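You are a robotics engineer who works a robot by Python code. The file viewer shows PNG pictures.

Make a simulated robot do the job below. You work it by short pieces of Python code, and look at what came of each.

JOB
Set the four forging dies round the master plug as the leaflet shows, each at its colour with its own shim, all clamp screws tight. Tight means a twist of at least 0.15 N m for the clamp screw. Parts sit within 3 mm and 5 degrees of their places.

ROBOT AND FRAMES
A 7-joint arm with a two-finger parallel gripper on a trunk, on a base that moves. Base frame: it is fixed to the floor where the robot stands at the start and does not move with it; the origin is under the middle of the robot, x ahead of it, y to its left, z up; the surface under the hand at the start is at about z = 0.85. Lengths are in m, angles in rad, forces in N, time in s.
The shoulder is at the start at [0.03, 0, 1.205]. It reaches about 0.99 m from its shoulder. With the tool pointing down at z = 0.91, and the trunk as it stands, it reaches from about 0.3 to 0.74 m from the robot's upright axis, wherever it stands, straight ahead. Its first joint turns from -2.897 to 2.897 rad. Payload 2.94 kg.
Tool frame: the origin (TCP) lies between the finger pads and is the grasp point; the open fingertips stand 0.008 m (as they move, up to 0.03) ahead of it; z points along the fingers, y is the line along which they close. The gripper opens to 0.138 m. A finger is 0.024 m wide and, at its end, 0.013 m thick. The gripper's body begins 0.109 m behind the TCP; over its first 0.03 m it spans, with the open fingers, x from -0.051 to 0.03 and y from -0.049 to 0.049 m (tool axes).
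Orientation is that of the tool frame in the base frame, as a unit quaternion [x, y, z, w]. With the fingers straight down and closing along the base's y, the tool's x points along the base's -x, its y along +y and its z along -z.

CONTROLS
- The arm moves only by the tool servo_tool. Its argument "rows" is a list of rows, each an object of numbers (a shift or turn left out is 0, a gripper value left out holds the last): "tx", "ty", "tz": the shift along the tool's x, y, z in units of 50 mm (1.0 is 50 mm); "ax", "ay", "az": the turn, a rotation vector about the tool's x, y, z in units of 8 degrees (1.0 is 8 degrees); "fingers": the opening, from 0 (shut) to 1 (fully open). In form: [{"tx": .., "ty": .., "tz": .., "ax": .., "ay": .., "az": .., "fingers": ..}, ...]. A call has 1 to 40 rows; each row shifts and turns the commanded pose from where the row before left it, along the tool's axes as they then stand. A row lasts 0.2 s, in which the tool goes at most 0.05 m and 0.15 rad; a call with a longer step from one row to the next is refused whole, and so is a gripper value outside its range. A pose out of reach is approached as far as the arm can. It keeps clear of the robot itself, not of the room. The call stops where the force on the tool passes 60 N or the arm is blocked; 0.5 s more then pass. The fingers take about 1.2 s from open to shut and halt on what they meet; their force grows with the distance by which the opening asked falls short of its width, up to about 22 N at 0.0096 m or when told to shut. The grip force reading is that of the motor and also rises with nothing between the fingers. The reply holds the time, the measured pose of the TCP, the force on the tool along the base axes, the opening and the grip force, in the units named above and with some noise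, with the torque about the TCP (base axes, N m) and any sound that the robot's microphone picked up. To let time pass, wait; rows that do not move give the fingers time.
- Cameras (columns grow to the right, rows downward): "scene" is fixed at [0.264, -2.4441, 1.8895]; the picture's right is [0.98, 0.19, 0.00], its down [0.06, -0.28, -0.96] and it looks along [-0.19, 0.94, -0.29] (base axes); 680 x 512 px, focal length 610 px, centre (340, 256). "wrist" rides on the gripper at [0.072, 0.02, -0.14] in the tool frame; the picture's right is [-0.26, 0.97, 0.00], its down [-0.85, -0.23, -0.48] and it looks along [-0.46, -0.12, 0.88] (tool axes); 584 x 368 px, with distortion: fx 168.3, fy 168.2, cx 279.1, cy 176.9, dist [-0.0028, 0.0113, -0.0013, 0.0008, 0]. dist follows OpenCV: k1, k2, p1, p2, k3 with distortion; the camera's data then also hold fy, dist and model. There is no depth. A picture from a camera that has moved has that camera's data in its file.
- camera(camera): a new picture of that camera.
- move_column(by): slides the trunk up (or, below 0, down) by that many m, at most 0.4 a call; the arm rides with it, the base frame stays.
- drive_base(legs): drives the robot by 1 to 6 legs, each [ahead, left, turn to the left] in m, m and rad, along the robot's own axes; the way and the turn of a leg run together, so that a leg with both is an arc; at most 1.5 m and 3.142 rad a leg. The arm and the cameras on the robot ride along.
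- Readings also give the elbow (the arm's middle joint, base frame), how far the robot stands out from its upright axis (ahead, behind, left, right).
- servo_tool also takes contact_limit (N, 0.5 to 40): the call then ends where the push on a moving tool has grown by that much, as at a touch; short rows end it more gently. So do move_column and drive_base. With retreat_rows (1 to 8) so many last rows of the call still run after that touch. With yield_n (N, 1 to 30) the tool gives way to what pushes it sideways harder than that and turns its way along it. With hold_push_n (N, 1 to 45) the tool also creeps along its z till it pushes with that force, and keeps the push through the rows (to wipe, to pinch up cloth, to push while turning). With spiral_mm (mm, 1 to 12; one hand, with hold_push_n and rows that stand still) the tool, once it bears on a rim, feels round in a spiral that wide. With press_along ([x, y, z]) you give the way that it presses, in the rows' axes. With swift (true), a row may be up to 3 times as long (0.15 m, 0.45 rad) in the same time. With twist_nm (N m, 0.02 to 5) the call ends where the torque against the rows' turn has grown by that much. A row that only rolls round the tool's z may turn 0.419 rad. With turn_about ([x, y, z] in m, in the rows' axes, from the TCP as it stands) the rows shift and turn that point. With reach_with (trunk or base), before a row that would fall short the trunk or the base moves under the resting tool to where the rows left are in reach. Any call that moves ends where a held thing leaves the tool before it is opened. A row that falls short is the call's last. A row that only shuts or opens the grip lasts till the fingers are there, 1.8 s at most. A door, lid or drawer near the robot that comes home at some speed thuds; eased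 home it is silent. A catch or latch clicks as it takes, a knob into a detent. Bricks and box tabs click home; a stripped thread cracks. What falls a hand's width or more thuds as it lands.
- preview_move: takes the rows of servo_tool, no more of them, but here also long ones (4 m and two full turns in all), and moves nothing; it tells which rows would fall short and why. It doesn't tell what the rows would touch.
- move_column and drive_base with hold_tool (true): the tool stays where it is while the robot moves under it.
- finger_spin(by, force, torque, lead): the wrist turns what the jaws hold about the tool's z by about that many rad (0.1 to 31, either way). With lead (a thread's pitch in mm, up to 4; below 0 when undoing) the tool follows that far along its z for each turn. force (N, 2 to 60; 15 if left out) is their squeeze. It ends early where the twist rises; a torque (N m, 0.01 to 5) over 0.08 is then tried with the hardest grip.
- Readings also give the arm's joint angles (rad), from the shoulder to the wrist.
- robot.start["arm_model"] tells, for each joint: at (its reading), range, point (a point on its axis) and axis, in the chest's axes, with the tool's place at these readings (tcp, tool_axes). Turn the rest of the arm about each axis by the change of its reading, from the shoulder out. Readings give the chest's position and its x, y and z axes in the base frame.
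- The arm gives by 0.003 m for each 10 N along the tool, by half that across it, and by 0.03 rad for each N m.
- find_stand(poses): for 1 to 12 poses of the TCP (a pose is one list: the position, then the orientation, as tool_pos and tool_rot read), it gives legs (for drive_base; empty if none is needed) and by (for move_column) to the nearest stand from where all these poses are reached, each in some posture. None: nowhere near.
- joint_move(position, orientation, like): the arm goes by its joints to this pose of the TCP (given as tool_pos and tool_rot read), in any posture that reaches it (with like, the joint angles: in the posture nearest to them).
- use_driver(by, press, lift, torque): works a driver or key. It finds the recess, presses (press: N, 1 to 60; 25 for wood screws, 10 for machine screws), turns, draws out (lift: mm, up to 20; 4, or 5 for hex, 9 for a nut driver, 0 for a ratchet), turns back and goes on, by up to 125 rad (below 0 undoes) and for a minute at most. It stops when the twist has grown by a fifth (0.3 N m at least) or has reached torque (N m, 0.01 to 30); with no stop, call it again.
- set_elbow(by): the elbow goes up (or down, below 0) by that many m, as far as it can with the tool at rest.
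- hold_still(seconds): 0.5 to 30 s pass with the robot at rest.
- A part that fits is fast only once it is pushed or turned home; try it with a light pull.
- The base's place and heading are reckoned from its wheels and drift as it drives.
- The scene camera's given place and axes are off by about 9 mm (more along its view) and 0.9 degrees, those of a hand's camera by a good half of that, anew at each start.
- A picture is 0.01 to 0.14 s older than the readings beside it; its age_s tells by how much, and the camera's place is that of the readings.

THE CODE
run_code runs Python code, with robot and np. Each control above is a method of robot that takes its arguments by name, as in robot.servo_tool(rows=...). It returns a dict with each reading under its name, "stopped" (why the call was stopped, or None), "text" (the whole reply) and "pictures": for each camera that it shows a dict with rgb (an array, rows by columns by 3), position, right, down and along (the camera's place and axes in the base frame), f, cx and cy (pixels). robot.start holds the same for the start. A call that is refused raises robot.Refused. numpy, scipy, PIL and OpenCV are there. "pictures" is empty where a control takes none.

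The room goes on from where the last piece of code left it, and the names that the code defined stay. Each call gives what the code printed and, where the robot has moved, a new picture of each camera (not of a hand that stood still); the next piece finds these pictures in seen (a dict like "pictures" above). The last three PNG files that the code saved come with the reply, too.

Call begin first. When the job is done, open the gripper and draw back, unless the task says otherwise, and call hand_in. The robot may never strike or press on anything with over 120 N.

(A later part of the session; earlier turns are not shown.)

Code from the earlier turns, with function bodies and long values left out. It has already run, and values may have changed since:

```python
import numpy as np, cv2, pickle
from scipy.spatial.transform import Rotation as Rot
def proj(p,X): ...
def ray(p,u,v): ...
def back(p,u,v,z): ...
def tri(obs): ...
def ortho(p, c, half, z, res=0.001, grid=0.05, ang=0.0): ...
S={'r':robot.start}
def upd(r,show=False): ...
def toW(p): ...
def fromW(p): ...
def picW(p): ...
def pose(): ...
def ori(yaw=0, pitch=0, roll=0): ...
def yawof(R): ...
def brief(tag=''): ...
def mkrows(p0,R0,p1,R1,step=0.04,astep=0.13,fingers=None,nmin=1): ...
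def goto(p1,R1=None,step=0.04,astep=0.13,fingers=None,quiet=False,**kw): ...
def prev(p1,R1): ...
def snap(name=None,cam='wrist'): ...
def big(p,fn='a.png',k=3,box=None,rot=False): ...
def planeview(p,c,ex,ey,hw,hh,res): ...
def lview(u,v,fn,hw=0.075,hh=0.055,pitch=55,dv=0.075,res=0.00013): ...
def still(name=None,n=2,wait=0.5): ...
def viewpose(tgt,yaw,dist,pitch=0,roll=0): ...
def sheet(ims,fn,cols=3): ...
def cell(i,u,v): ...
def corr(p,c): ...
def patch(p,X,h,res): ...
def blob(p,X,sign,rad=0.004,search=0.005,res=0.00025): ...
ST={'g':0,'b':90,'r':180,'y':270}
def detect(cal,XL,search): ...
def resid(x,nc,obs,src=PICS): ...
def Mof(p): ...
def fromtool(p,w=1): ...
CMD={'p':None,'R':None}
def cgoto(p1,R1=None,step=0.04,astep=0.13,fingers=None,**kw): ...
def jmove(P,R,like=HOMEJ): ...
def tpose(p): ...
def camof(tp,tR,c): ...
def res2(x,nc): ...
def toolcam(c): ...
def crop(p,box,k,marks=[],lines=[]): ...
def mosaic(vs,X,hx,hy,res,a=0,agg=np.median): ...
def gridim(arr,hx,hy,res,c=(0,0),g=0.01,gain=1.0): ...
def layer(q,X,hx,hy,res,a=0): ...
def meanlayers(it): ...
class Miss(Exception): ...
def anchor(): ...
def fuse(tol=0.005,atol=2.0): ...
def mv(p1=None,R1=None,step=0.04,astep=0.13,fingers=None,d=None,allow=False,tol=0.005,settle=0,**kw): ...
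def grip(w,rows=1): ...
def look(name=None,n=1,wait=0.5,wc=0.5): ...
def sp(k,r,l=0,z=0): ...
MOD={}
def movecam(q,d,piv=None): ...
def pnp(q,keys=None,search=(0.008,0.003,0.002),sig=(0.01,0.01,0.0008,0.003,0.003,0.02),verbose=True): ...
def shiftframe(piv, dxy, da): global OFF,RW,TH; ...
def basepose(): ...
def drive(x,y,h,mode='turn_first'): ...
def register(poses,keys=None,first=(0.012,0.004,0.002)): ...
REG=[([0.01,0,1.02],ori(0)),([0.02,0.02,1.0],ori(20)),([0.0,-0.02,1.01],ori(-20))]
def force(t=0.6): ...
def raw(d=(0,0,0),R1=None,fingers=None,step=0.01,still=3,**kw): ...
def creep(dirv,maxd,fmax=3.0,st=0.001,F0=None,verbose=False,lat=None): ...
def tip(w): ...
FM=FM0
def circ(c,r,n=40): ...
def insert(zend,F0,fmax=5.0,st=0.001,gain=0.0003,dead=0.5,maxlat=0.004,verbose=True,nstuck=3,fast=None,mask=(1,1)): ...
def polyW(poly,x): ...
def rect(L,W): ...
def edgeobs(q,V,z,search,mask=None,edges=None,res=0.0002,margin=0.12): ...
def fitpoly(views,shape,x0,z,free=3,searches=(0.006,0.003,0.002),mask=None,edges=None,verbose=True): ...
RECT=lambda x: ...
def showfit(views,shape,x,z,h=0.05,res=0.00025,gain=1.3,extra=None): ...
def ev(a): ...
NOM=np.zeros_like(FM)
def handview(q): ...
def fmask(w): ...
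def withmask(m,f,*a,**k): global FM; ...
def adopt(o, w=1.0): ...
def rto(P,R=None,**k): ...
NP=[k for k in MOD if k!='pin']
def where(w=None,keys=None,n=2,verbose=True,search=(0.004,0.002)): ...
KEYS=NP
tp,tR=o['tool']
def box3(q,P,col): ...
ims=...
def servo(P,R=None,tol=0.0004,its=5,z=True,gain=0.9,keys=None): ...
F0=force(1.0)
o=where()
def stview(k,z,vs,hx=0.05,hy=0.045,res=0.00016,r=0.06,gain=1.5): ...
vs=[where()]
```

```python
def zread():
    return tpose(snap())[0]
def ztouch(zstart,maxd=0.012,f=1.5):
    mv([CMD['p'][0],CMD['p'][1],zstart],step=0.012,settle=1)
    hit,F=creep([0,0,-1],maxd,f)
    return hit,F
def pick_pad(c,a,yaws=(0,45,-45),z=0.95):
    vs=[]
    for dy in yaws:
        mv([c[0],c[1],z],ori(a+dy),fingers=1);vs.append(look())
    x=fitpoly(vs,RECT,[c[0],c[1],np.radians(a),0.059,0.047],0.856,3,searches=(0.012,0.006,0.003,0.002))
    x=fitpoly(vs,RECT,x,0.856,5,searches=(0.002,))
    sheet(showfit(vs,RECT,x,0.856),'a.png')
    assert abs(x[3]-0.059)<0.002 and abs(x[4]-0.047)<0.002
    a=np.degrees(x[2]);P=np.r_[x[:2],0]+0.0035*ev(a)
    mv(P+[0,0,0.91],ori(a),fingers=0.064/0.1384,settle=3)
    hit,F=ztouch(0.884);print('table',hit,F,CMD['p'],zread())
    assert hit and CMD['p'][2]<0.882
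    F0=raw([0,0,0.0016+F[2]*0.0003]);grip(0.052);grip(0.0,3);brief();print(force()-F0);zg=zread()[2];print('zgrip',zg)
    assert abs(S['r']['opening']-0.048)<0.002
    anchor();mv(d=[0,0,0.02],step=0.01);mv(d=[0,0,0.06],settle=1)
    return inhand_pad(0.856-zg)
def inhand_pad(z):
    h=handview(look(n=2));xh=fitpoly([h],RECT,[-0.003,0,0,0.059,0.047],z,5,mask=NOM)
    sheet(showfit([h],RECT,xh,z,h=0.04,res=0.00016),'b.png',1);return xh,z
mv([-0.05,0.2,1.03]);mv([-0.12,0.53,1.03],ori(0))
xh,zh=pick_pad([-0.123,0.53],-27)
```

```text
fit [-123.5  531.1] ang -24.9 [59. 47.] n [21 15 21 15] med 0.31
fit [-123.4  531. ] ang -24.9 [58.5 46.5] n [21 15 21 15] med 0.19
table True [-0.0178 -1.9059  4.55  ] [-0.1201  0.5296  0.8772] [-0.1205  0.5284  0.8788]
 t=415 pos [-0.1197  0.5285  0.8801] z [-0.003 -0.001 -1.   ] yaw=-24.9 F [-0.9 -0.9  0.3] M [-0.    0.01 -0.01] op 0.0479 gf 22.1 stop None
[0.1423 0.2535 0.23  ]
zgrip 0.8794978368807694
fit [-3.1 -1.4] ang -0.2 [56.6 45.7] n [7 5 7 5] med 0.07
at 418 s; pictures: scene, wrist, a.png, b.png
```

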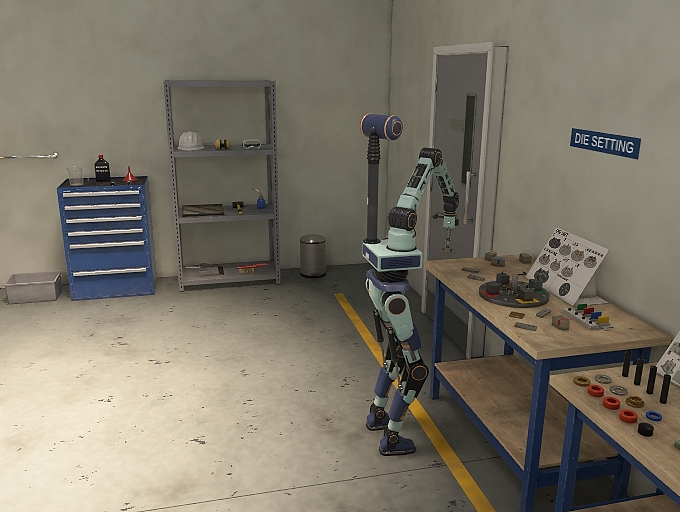

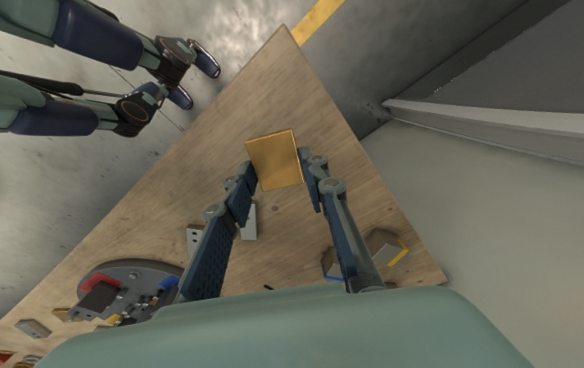

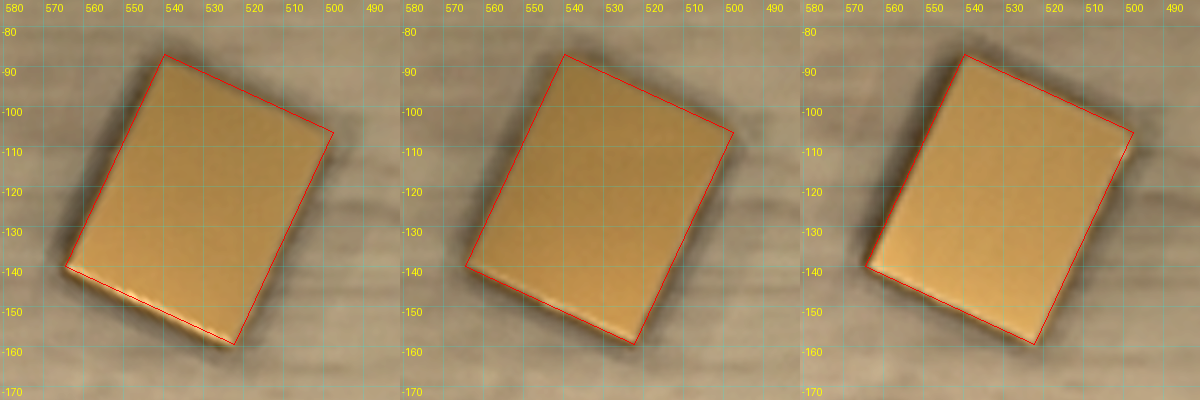

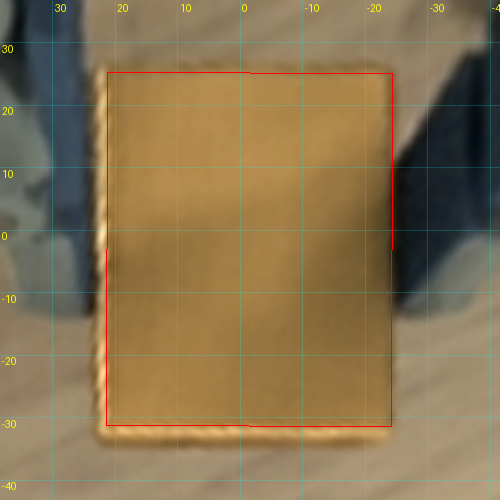

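```python
def place_pad(k,far,lat,zb,yaw=None):
    # far: far edge ahead of the TCP, lat: pad centre to the left of the TCP, zb: pad bottom below the TCP
    yaw=ST[k] if yaw is None else yaw
    r=0.0906-far
    mv(sp(k,r-0.002,-lat,1.02),ori(yaw));mv(sp(k,r-0.002,-lat,0.925+zb),step=0.02,settle=2)
    servo(sp(k,r-0.0025,-lat,0.925+zb),ori(yaw),tol=0.0007);F0=force(1.0)
    F=raw([0,0,-0.012],step=0.004)-F0;print(F);assert np.linalg.norm(F)<1.5
    F=raw([0,0,-0.018],step=0.006)-F0;print(F);assert np.linalg.norm(F)<1.5
    servo(sp(k,r,-lat,0.893+zb),ori(yaw));print(force()-F0)
    res=insert(0.863+zb,F0,fmax=3.5,fast=0.002,verbose=False);print(res);o=where()
    print('bottom at',o['tool'][0][2]-zb);return o['tool'][0][2]-zb
def release_up(w,h=0.07):
    raw([0,0,0.001]);grip(w,2);anchor();mv(d=[0,0,h],step=0.02);mv(d=[0,0,0.0],fingers=1,settle=4)
mv([-0.1,0.45,1.03]);mv([0,0.15,1.03],ori(0))
zb=place_pad('g',0.0262,-0.0004,0.0298)
if zb<0.8705:
    release_up(0.06);vs=[where()];mv(sp('g',0.07,0,0.99),ori(-80));vs.append(where());sheet(stview('g',0.874,vs),'a.png',2)
```

```text
where: good 13 true [ 62.4   1.4 954.4] read [ 62.7   1.4 954.7] cmd [ 62.5   0.6 954.8] yaw -0.12 z [ 0.005  -0.0004 -1.    ]
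where: good 14 true [ 62.5  -0.1 953.6] read [ 62.3   0.5 953.8] cmd [ 62.   -0.3 954.8] yaw -0.11 z [-0.0035  0.0016 -1.    ]
where: good 13 true [ 61.5   0.1 954.9] read [ 61.4   0.1 955.5] cmd [ 61.4   0.2 955.9] yaw -0.05 z [-0.0017  0.0017 -1.    ]
[ 0.1289  0.0385 -0.09  ]
[0.4153 0.4561 0.02  ]
where: good 11 true [ 61.4   0.1 925.2] read [ 61.5  -0.1 926.4] cmd [ 61.4   0.2 925.9] yaw 0.00 z [-0.0022  0.0053 -1.    ]
where: good 12 true [ 64.    0.7 922.9] read [ 63.6   1.1 923.6] cmd [ 64.1   0.5 923.8] yaw -0.00 z [-0.0026  0.0049 -1.    ]
where: good 12 true [ 63.9   0.7 922.9] read [ 63.6   1.  923.6] cmd [ 64.5   0.2 923.8] yaw 0.01 z [-0.0027  0.005  -1.    ]
where: good 12 true [ 64.8  -0.6 923.1] read [ 65.3  -0.3 923. ] cmd [ 64.9  -0.  923.8] yaw -0.05 z [-0.003   0.0027 -1.    ]
where: good 12 true [ 64.9   0.3 923.5] read [ 65.    0.8 923.6] cmd [ 64.6   0.8 923.8] yaw -0.06 z [-0.0028  0.0043 -1.    ]
[-0.7782 -0.2177  0.06  ]
('stuck', array([-0.4685,  0.1556,  5.7   ]))
where: good 12 true [ 64.8   0.5 899.8] read [ 64.3   0.8 899.9] cmd [ 64.7   0.9 897.8] yaw -0.05 z [ 0.0003 -0.0033 -1.    ]
bottom at 0.8699699863710832
where: good 20 true [ 65.1   0.6 968.6] read [ 64.    0.8 968.5] cmd [ 64.7   0.5 969.3] yaw -0.04 z [-0.0001  0.0011 -1.    ]
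where: good 22 true [ 69.5  -0.9 989.4] read [ 69.1  -0.4 989.4] cmd [ 69.8  -0.1 990. ] yaw -79.94 z [ 0.0035  0.0017 -1.    ]
at 467 s; pictures: scene, wrist, a.png
```

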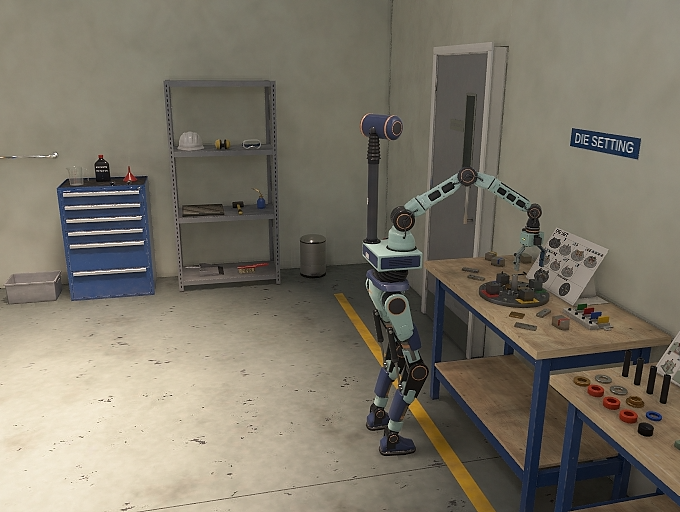

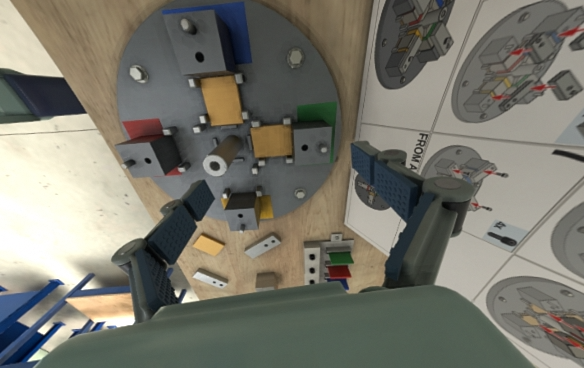

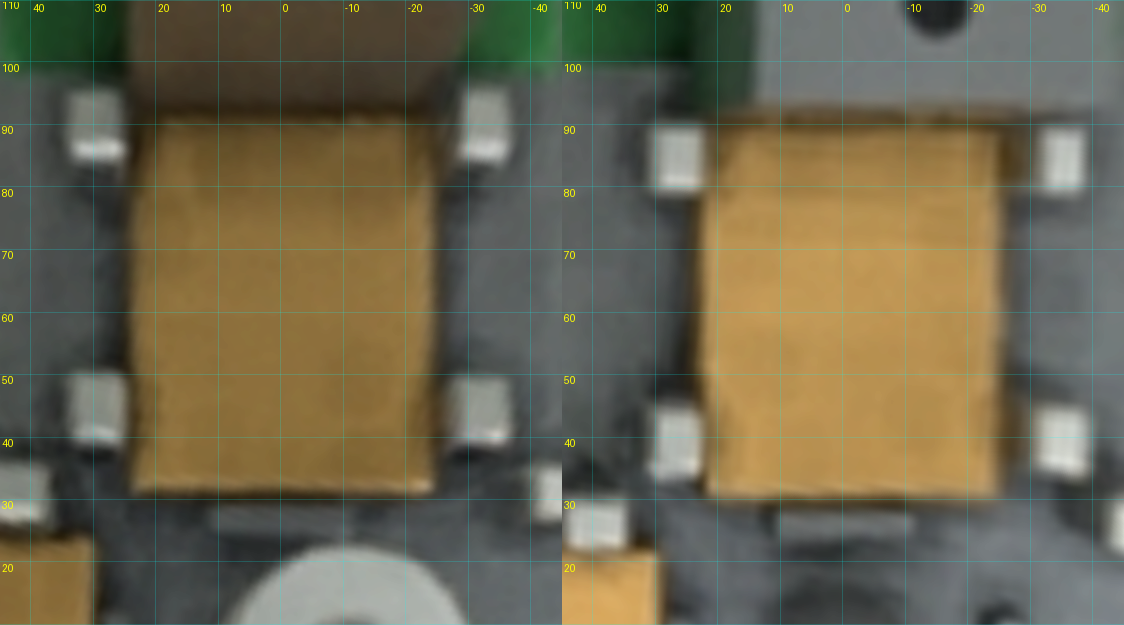

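```python
mv([0.0,-0.02,1.04],ori(-45));mv([-0.115,-0.24,1.0],ori(-44))
xh,zh=pick_pad([-0.115,-0.24],-44,yaws=(0,40,-40))
```

```text
fit [-116.1 -239. ] ang -42.3 [59. 47.] n [21 15 21 15] med 0.26
fit [-116.1 -239. ] ang -42.4 [58.3 46.7] n [21 15 21 15] med 0.17
table True [-0.4909 -0.2654  2.55  ] [-0.1131 -0.2415  0.8779] [-0.1131 -0.2415  0.8787]
 t=490 pos [-0.1138 -0.2422  0.8802] z [-0.003 -0.001 -1.   ] yaw=-42.6 F [-0.2  0.5  0.3] M [0.04 0.01 0.  ] op 0.0479 gf 21.8 stop None
[-0.0234 -0.5865  0.32  ]
zgrip 0.8803572500706521
fit [-1.8 -1. ] ang -0.4 [58.8 46.9] n [7 5 7 5] med 0.10
at 493 s; pictures: scene, wrist, a.png, b.png
```

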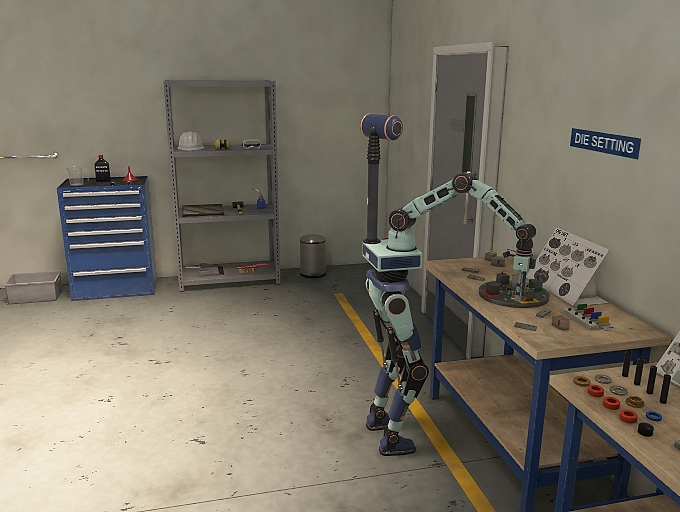

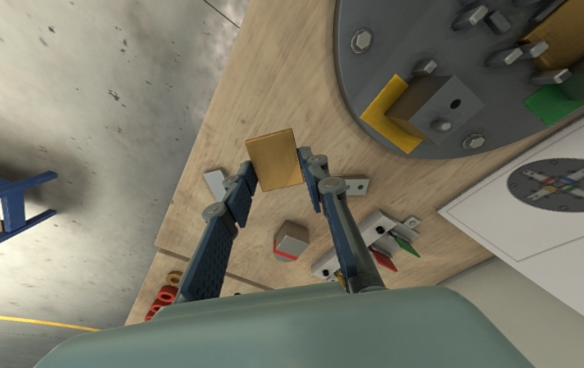

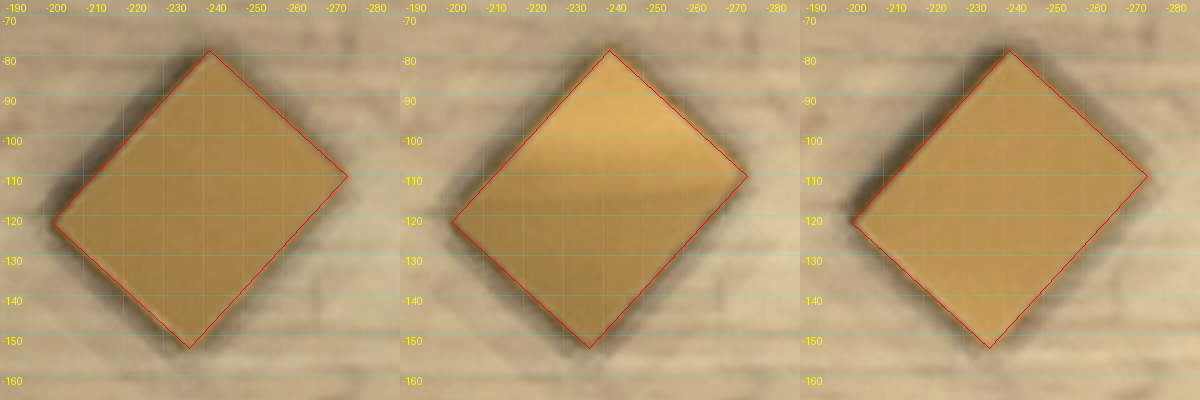

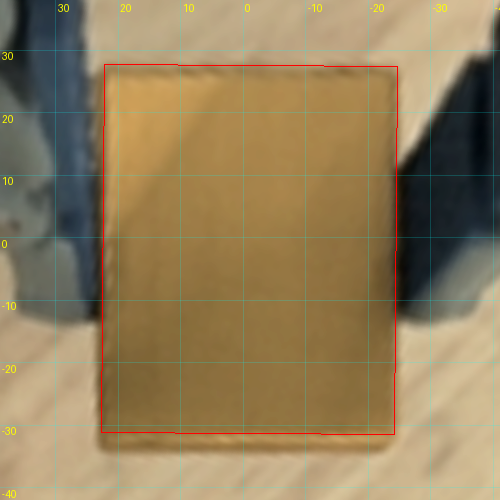

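```python
mv([-0.115,-0.24,1.03])
zb=place_pad('y',0.0272,-0.0005,0.0305)
if zb<0.8712:
    release_up(0.06);vs=[where()];mv(sp('y',0.07,0,0.99),ori(-10));vs.append(where());sheet(stview('y',0.874,vs),'a.png',2)
```

```text
where: good 13 true [  0.9 -60.5 954.1] read [  0.8 -60.4 954.7] cmd [  0.6 -61.1 955.3] yaw -89.88 z [-0.0053  0.0018 -1.    ]
where: good 14 true [  0.9 -60.6 955.3] read [  0.9 -60.2 955.4] cmd [  0.2 -61.5 956.6] yaw -89.88 z [-0.0048  0.0017 -1.    ]
[ 0.1475  0.2178 -0.17  ]
[ 0.3705 -0.1756 -0.83  ]
where: good 13 true [  0.8 -62.1 925.4] read [ -0.4 -61.8 925.3] cmd [  0.2 -61.5 926.6] yaw -89.85 z [-0.0051 -0.0015 -1.    ]
where: good 12 true [  0.9 -62.2 923.6] read [ -0.1 -62.1 924.4] cmd [ -0.  -62.6 924.9] yaw -89.88 z [-0.005   0.0006 -1.    ]
where: good 11 true [  0.7 -63.3 923.9] read [  0.6 -63.7 925. ] cmd [ -0.3 -63.7 924.9] yaw -89.89 z [-0.0051  0.0005 -1.    ]
[-0.1242 -0.0518  0.04  ]
('stuck', array([ 0.1731, -0.1484,  4.16  ]))
where: good 9 true [  0.5 -63.8 899.4] read [  0.1 -64.  900.5] cmd [  0.4 -63.4 898.9] yaw -89.84 z [-0.0037  0.0048 -1.    ]
bottom at 0.8688550781576334
where: good 19 true [  1.  -63.7 968.2] read [  0.3 -63.8 968.6] cmd [  0.6 -63.4 968.8] yaw -89.86 z [-0.003   0.0009 -1.    ]
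where: good 21 true [  0.2 -69.2 990.1] read [ -0.5 -68.4 989.6] cmd [ -0.1 -69.8 990. ] yaw -10.27 z [ 0.002  -0.0017 -1.    ]
at 534 s; pictures: scene, wrist, a.png
```

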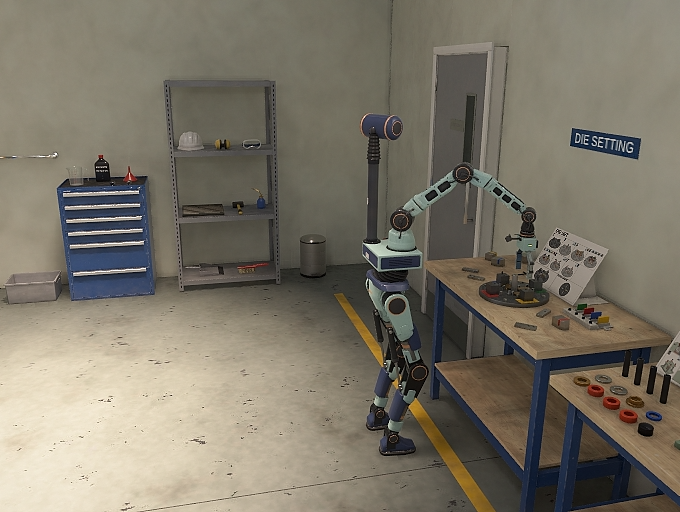

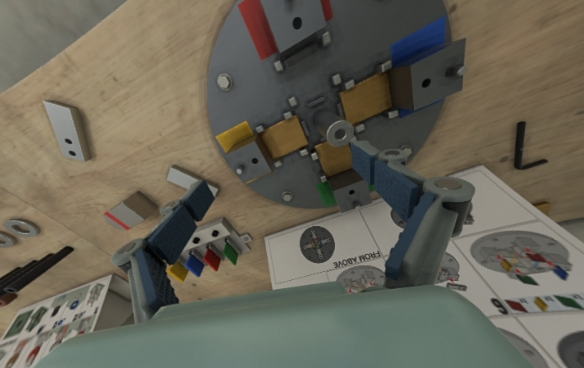

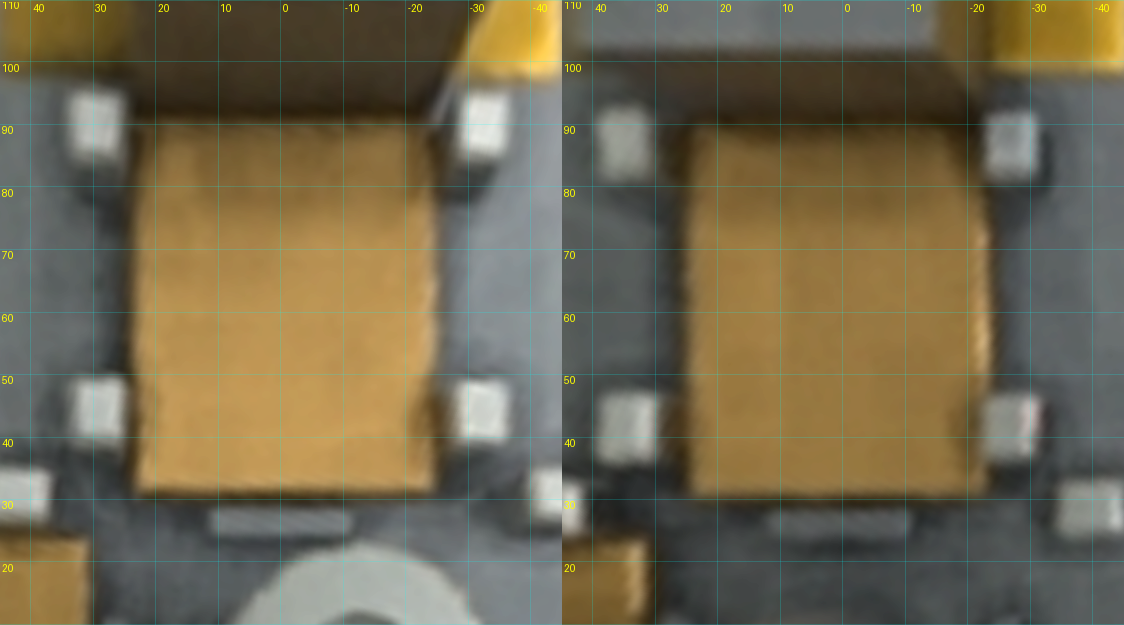

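```python
mv([0.0,-0.05,1.05]);mv([-0.02,0.12,1.08],ori(0))
drive(-0.515,0.40,0)
register(REG,keys=NP)
mv([0.0,0.2,1.06],ori(0));mv([0.1,0.38,1.04],ori(0,20))
for P,R in [([0.26,0.32,0.99],ori(0,33)),([0.335,0.30,0.88],ori(0,33))]:prev(P,R)
mv([0.26,0.33,0.99],ori(0,33));q=look('f0');print(S['r']['joint angles'],S['r']['trunk travel left (down, up)'])
mv([0.26,0.48,0.99],ori(0,33));q2=look('f1')
sheet([crop(q,(100,0,460,280),3),crop(q2,(100,0,460,280),3)],'a.png',2)
```

```text
base [-0.5178  0.407   0.0125] None [0.562, 0.283, 0.286, 0.283]
pnp n=27 good=25 med=0.23 d mm [-1. -2. -0.] deg [-0.01 -0.07 -0.21]
pnp n=23 good=22 med=0.25 d mm [0.2 0.4 1.1] deg [0.05 0.2  0.04]
pnp n=26 good=23 med=0.22 d mm [0.6 0.3 0.7] deg [ 0.11 -0.03  0.07]
base [-0.5173  0.4071  0.0097]
every row is in reach
every row is in reach
[0.175, 0.904, 0.084, 1.309, 0.016, 0.36, -0.145] [-0.425, 0.028]
at 552 s; pictures: scene, wrist
```

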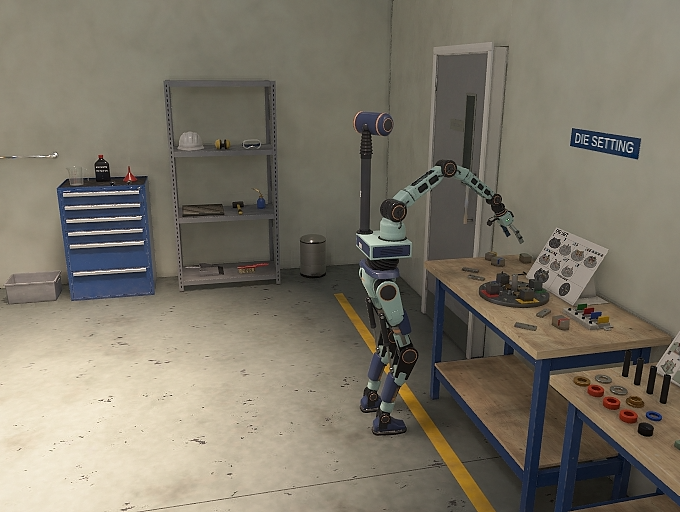

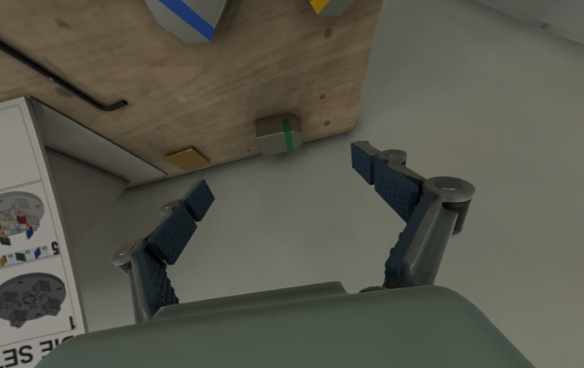

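```python
sheet([crop(q,(100,0,460,280),2),crop(q2,(100,0,460,280),2)],'c.png',2)
x=fitpoly([q,q2],RECT,[0.349,0.299,np.pi/2,0.059,0.047],0.856,5,searches=(0.008,0.004,0.002))
sheet(showfit([q,q2],RECT,x,0.856,h=0.1,res=0.0003,gain=1.8),'d.png',2)
```

```text
fit [353.7 297.3] ang 93.2 [60.1 48.9] n [14  5  4 12] med 0.22
at 552 s; pictures: c.png, d.png
```

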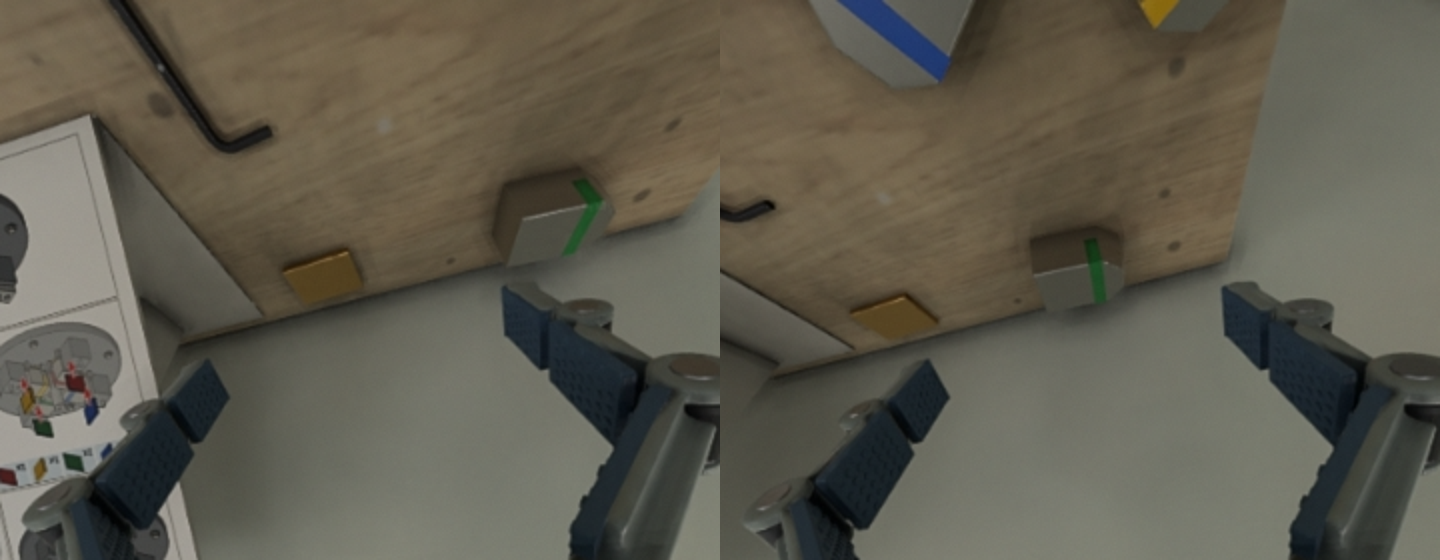

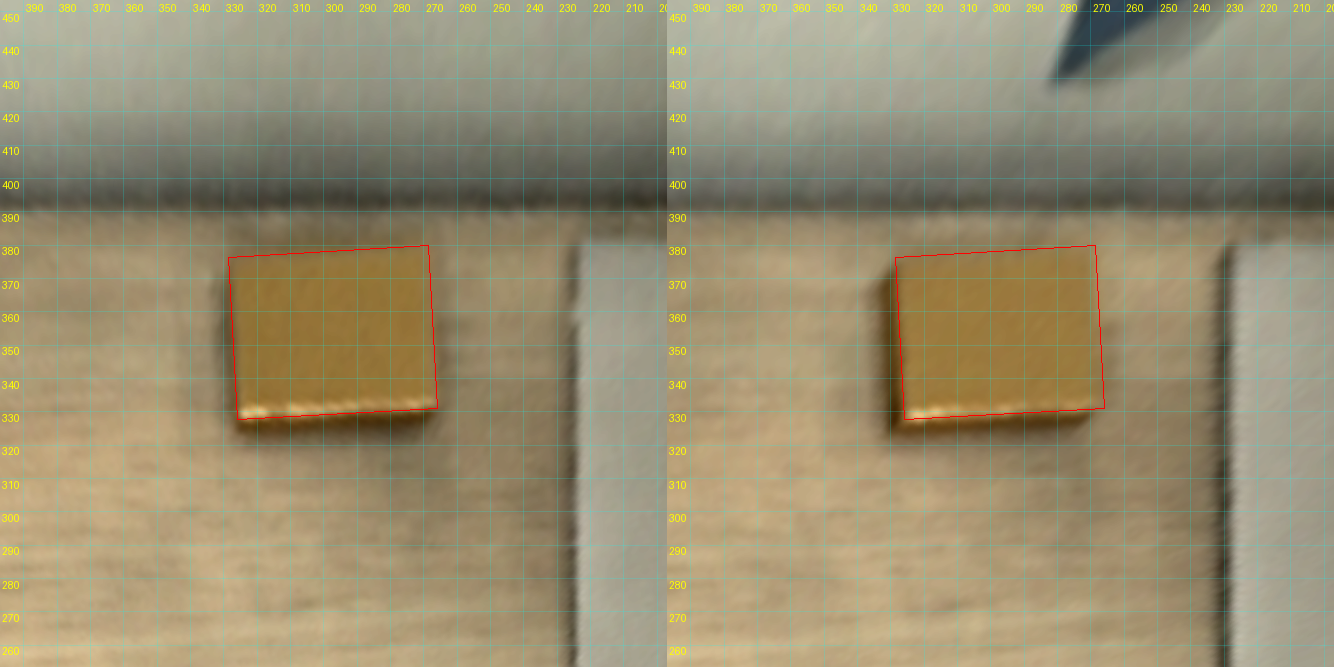

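```python
def oril(yaw,pitch): return Rot.from_euler('z',yaw,degrees=True)*ori(0,pitch)
xp4=x.copy()
r=upd(robot.move_column(by=-0.06,hold_tool=True));anchor();brief();print(r['trunk travel left (down, up)'])
R=oril(3.2,30);P=np.array([xp4[0]-0.0062,xp4[1]-0.0003,0.8816]);ax=R.apply([0,0,1])
mv([0.26,0.34,0.99],R,fingers=0.074/0.1384,settle=3)
prev(P,R)
mv(P-0.06*ax+[0,0.025,0],step=0.02);mv(P-0.02*ax+[0,0.012,0],step=0.01);mv(P+[0,0,0.012],step=0.005,settle=2)
q=look();brief();print(force())
x=fitpoly([q],RECT,xp4,0.856,3,mask=NOM)
big(q,'a.png',2)
```

```text
t=554 pos [0.2611 0.4813 0.9925] z [ 0.545 -0.001 -0.839] yaw=-0.2 F [-0.2  0.1 -0.4] M [ 0.01  0.02 -0.02] op 0.1379 gf 0.1 stop None
[-0.365, 0.088]
every row is in reach
 t=560 pos [0.3462 0.298  0.8932] z [ 0.504  0.024 -0.863] yaw=3.4 F [-0.2 -0.1 -0.6] M [0.06 0.01 0.  ] op 0.0739 gf 0.0 stop None
[-0.0911  0.0878  0.29  ]
fit [355.1 296.3] ang 93.0 [60.1 48.9] n [7 6 7 6] med 0.11
at 560 s; pictures: scene, wrist, a.png
```

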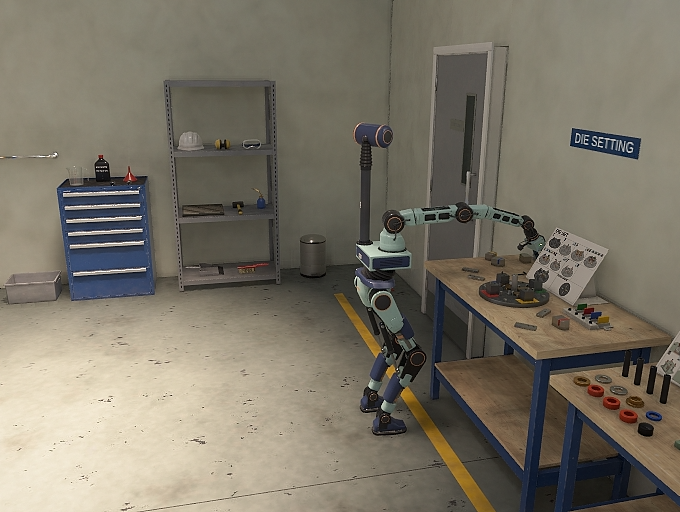

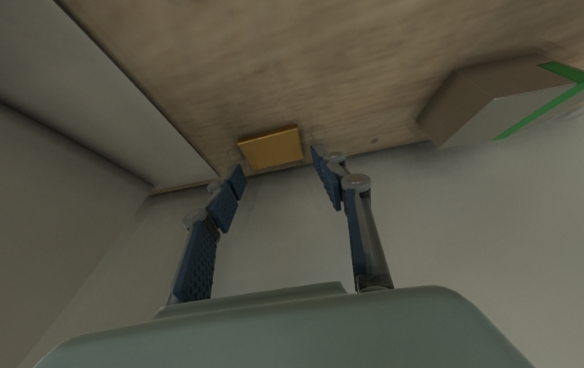

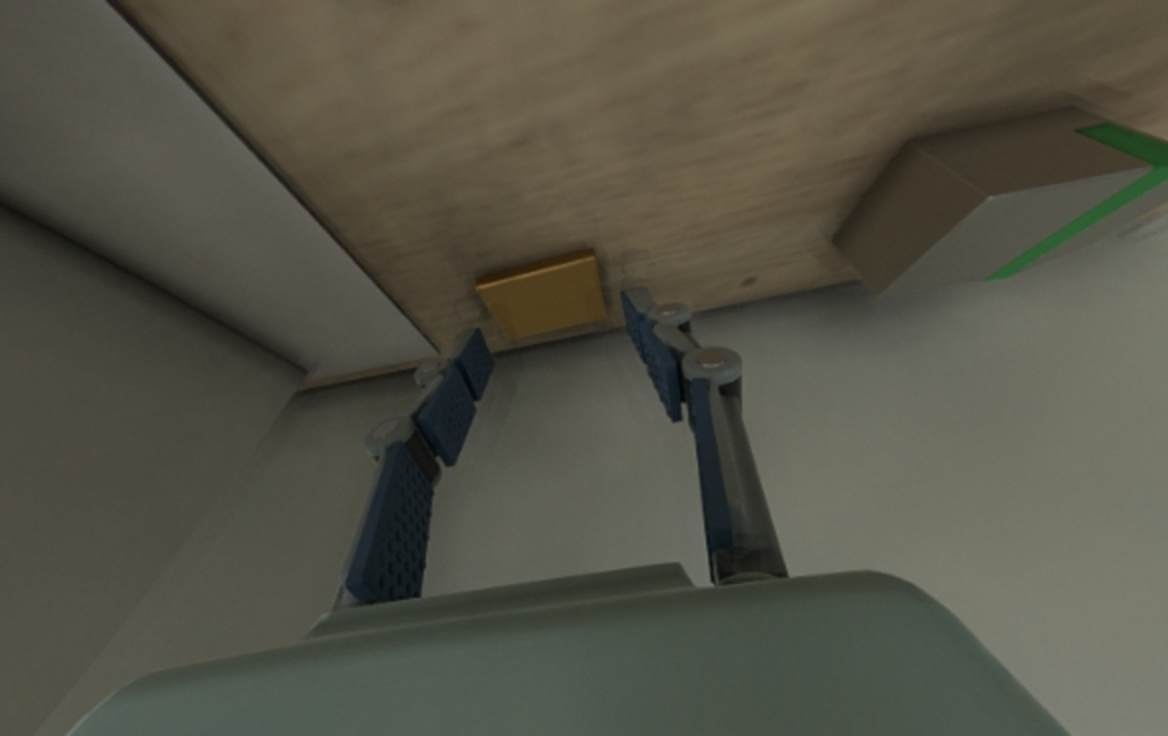

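```python
raw([0.001,-0.001,-0.006]);grip(0.068);F0=force(1.0)
hit,F=creep([0,0,-1],0.012,1.5,F0=F0);print(hit,F,CMD['p'],zread())
assert hit and CMD['p'][2]<0.8835
raw([0,0,0.0013+F[2]*0.0003]);grip(0.0,3);brief();print(force()-F0);ZG=zread()
anchor();mv(d=[-0.004,0,0.012],step=0.004,settle=2);print(force(1)-F0);brief()
big(look(),'a.png',4,(180,90,380,230))
```

```text
True [-0.3907  0.5743  3.34  ] [0.3482 0.2962 0.8785] [0.3489 0.2976 0.8812]
 t=576 pos [0.3476 0.2961 0.8809] z [ 0.498  0.029 -0.867] yaw=3.4 F [1.3 0.5 2.7] M [0.02 0.01 0.03] op 0.0599 gf 21.7 stop None
[1.0073 0.439  2.27  ]
[ 0.1169  0.4539 -1.8   ]
 t=578 pos [0.3454 0.2971 0.8932] z [ 0.498  0.031 -0.866] yaw=3.4 F [-0.  -0.3 -2.1] M [ 0.   -0.01 -0.01] op 0.0599 gf 21.2 stop None
at 579 s; pictures: scene, wrist, a.png
```

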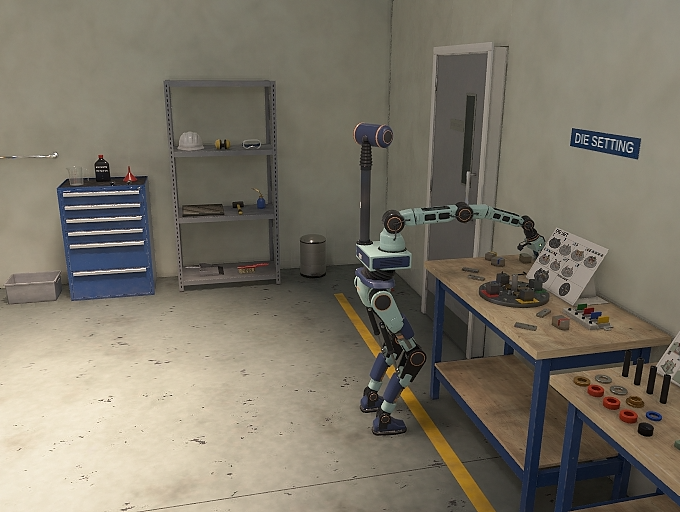

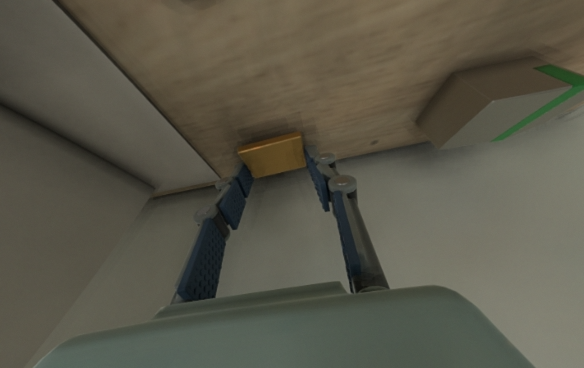

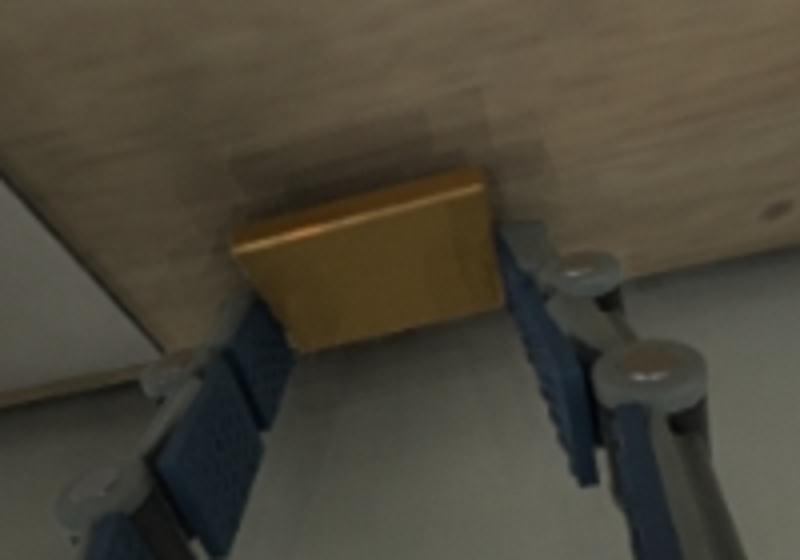

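```python
mv([0.32,0.335,0.905],step=0.012);mv([0.24,0.345,0.92],step=0.02);print(S['r']['joint angles'])
drive(-0.675,0.407,0.55);brief()
mv([0.075,0.335,0.895],step=0.015,settle=2);F0=force(1.0)
mv([0.075,0.335,0.885],step=0.005);hit,F=creep([0,0,-1],0.01,2.2,F0=F0);print(hit,F,CMD['p'])
assert hit
raw([0,0,0.0008]);grip(0.074,2);anchor();mv(d=[-0.01,0,0.07],step=0.02);mv([0.07,0.335,0.99],ori(0),fingers=1)
r=upd(robot.move_column(by=0.06,hold_tool=True));anchor()
drive(-0.53,0.28,0);brief()
```

```text
[0.173, 0.888, 0.096, 1.361, 0.051, 0.379, -0.227]
base [-0.6767  0.4021  0.0077] None [0.784, 0.283, 0.286, 0.283]
 t=583 pos [0.0791 0.344  0.9195] z [ 0.498  0.029 -0.867] yaw=3.2 F [ 0.4 -0.3 -1.9] M [-0.02  0.04 -0.02] op 0.0599 gf 20.9 stop None
True [0.2141 0.5183 3.97  ] [0.0752 0.3351 0.8795]
MISS t=599 pos [0.0689 0.3338 0.9824] z [ 0.065 -0.    -0.998] yaw=0.0 F [ 0.2 -0.1  0.1] M [-0.03 -0.01  0.01] op 0.1379 gf 0.0 stop None
time_s: 599.4
tool_pos: [0.4681, 0.7639, 0.9824]
tool_rot: [-0.221, 0.975, 0.007, 0.032]
contact_force: [0.2, 0.0, 0.1]
moment: [-0.02, -0.02, 0.01]
opening: 0.1379
grip_force: 0.0
joint angles: [0.098, 1.262, 0.003, 0.314, 0.002, 1.499, -0.096]
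elbow: [0.1215, 0.6357, 1.223]
out of reach, approached as far as the arm can: row 5 (row 5: the arm is stretched; short by 0.005 m and 0.07 rad)
joints allow a turn about the tool's z of: [3.142, -2.967]
trunk travel left (down, up): [-0.367, 0.087]
robot x, y, heading: [-0.2344, 0.5015, 0.449]
stands out: [0.791, 0.283, 0.286, 0.283]
chest position: [-0.2358, 0.5034, 1.1457]
chest axes: [[0.9014, 0.4329, -0.0002], [-0.4329, 0.9014, 0.0], [0.0001, 0.0001, 1.0]]
Traceback (most recent call last):
  File "code49", line 7, in <module>
    raw([0,0,0.0008]);grip(0.074,2);anchor();mv(d=[-0.01,0,0.07],step=0.02);mv([0.07,0.335,0.99],ori(0),fingers=1)
                                                                            ~~^^^^^^^^^^^^^^^^^^^^^^^^^^^^^^^^^^^^
  File "code24", line 25, in mv
    CMD['p'],CMD['R']=p1,R1;fuse(tol)
                            ~~~~^^^^^
  File "code24", line 8, in fuse
    anchor();brief('MISS');print(S['r']['text']);raise Miss('off by %s %s'%(e,np.degrees(a)))
                                                 ^^^^^^^^^^^^^^^^^^^^^^^^^^^^^^^^^^^^^^^^^^^^
Miss: off by [-0.0011 -0.0012 -0.0076] [-0.0273 -3.7532  0.0296]
at 599 s; pictures: scene, wrist
```

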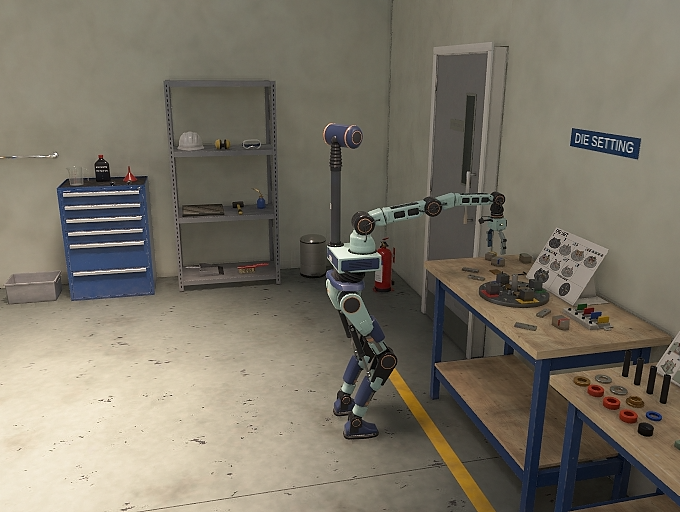

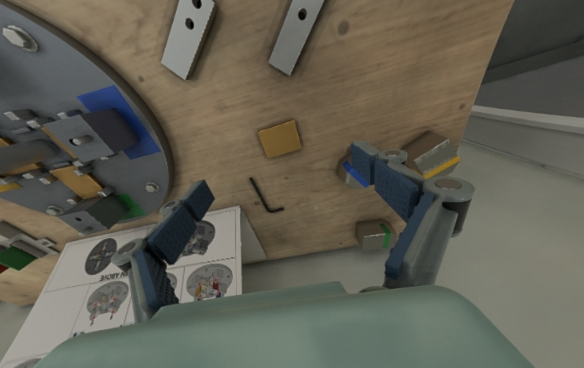

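```python
mv([-0.12,0.335,1.02],ori(0))
r=upd(robot.move_column(by=0.06));anchor()
drive(-0.53,0.28,0);brief()
register(REG,keys=NP)
mv([0.05,0.2,1.04],ori(-45));mv([0.08,0.335,1.0],ori(-87))
xh,zh=pick_pad([0.081,0.335],-87,yaws=(0,45,-30))
```

```text
base [-0.5289  0.2818 -0.0013] None [0.608, 0.283, 0.287, 0.283]
 t=604 pos [0.0304 0.2163 1.0816] z [ 0.001  0.004 -1.   ] yaw=0.1 F [-0.5  0.3  0.7] M [-0.01 -0.03 -0.03] op 0.1379 gf 0.0 stop None
pnp n=27 good=25 med=0.21 d mm [-1.   2.7  0.3] deg [ 0.06 -0.02  0.1 ]
pnp n=23 good=23 med=0.23 d mm [ 0.8 -0.7  0.2] deg [ 0.06  0.25 -0.19]
pnp n=26 good=24 med=0.22 d mm [ 0.3  0.  -0.1] deg [ 0.03 -0.02 -0.01]
base [-0.5292  0.284  -0.0011]
fit [ 82.2 336.2] ang -87.2 [59. 47.] n [21 15 21 15] med 0.29
fit [ 82.2 336.3] ang -87.3 [58.5 47.2] n [21 15 21 15] med 0.28
table True [ 0.4865 -0.1878  1.71  ] [0.0825 0.3325 0.879 ] [0.0825 0.3319 0.879 ]
 t=633 pos [0.0823 0.3326 0.8794] z [ 0.  0. -1.] yaw=-87.3 F [-0.2  0.5 -1.1] M [ 0.01 -0.02  0.  ] op 0.0478 gf 21.8 stop None
[-0.1626 -0.1551  0.4   ]
zgrip 0.8801110590516219
fit [-3. -1.] ang -0.6 [59.3 46.5] n [7 5 7 5] med 0.13
at 636 s; pictures: scene, wrist, a.png, b.png
```

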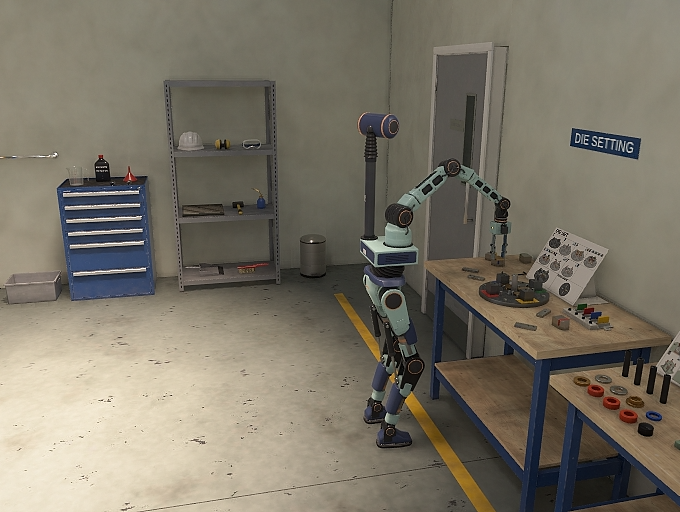

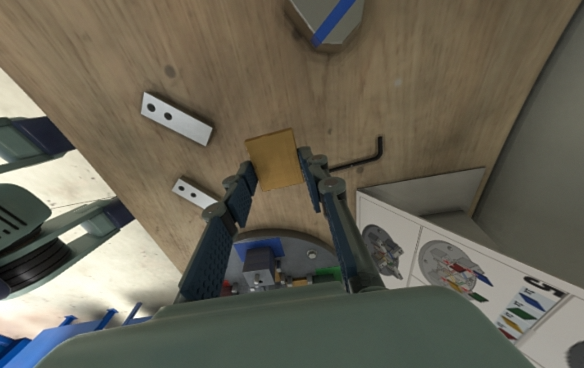

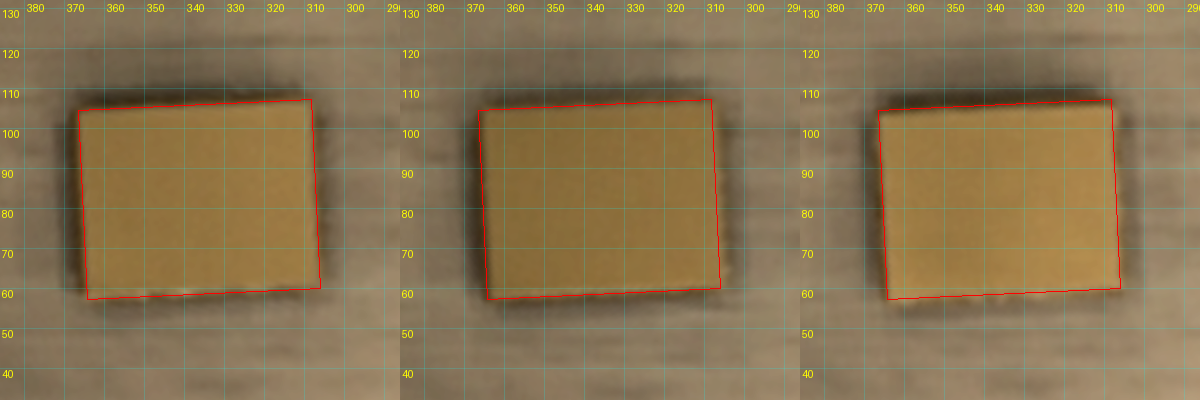

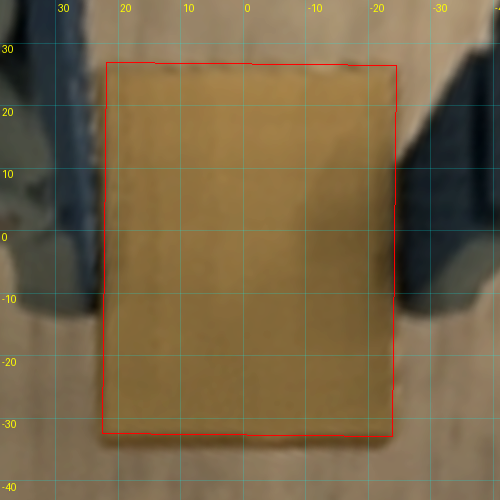

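```python
mv([0.07,0.33,1.03]);mv([-0.06,0.05,1.03],ori(-120));prev(sp('r',0.062,0,1.02),ori(-180))
zb=place_pad('r',0.0265,-0.0005,0.0303,yaw=-179.8);print(S['r']['joint angles'])
if zb<0.8712:
    release_up(0.06);vs=[where()];mv(sp('r',0.07,0,0.99),ori(-90));vs.append(where());sheet(stview('r',0.874,vs),'a.png',2)
```

```text
every row is in reach
where: good 14 true [-61.9  -0.6 955.9] read [-62.1  -0.5 956.6] cmd [-62.1  -0.3 955.5] yaw -179.68 z [ 0.0013 -0.0012 -1.    ]
[-0.0335 -0.6045  0.07  ]
[0.378  0.1188 0.45  ]
where: good 13 true [-61.   -0.5 925.2] read [-61.3  -1.4 924.9] cmd [-62.1  -0.3 925.5] yaw -179.71 z [ 0.0002 -0.0048 -1.    ]
where: good 13 true [-63.7   0.1 923.6] read [-64.    0.4 923.5] cmd [-64.9  -0.3 923.8] yaw -179.69 z [ 0.0001 -0.0044 -1.    ]
where: good 12 true [-64.1  -0.5 923.7] read [-64.7  -0.9 923.6] cmd [-65.3  -0.8 923.8] yaw -179.78 z [ 0.002  -0.0017 -1.    ]
[2.47   0.6719 0.31  ]
('stuck', array([-0.1198,  0.1901,  4.14  ]))
where: good 11 true [-64.1  -0.4 905. ] read [-64.5  -0.7 904.8] cmd [-64.    0.6 902.8] yaw -179.70 z [ 0.0048 -0.0015 -1.    ]
bottom at 0.8746513401266602
[0.134, 0.895, -0.62, 1.707, 0.709, 0.773, 2.039]
at 667 s; pictures: scene, wrist
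```

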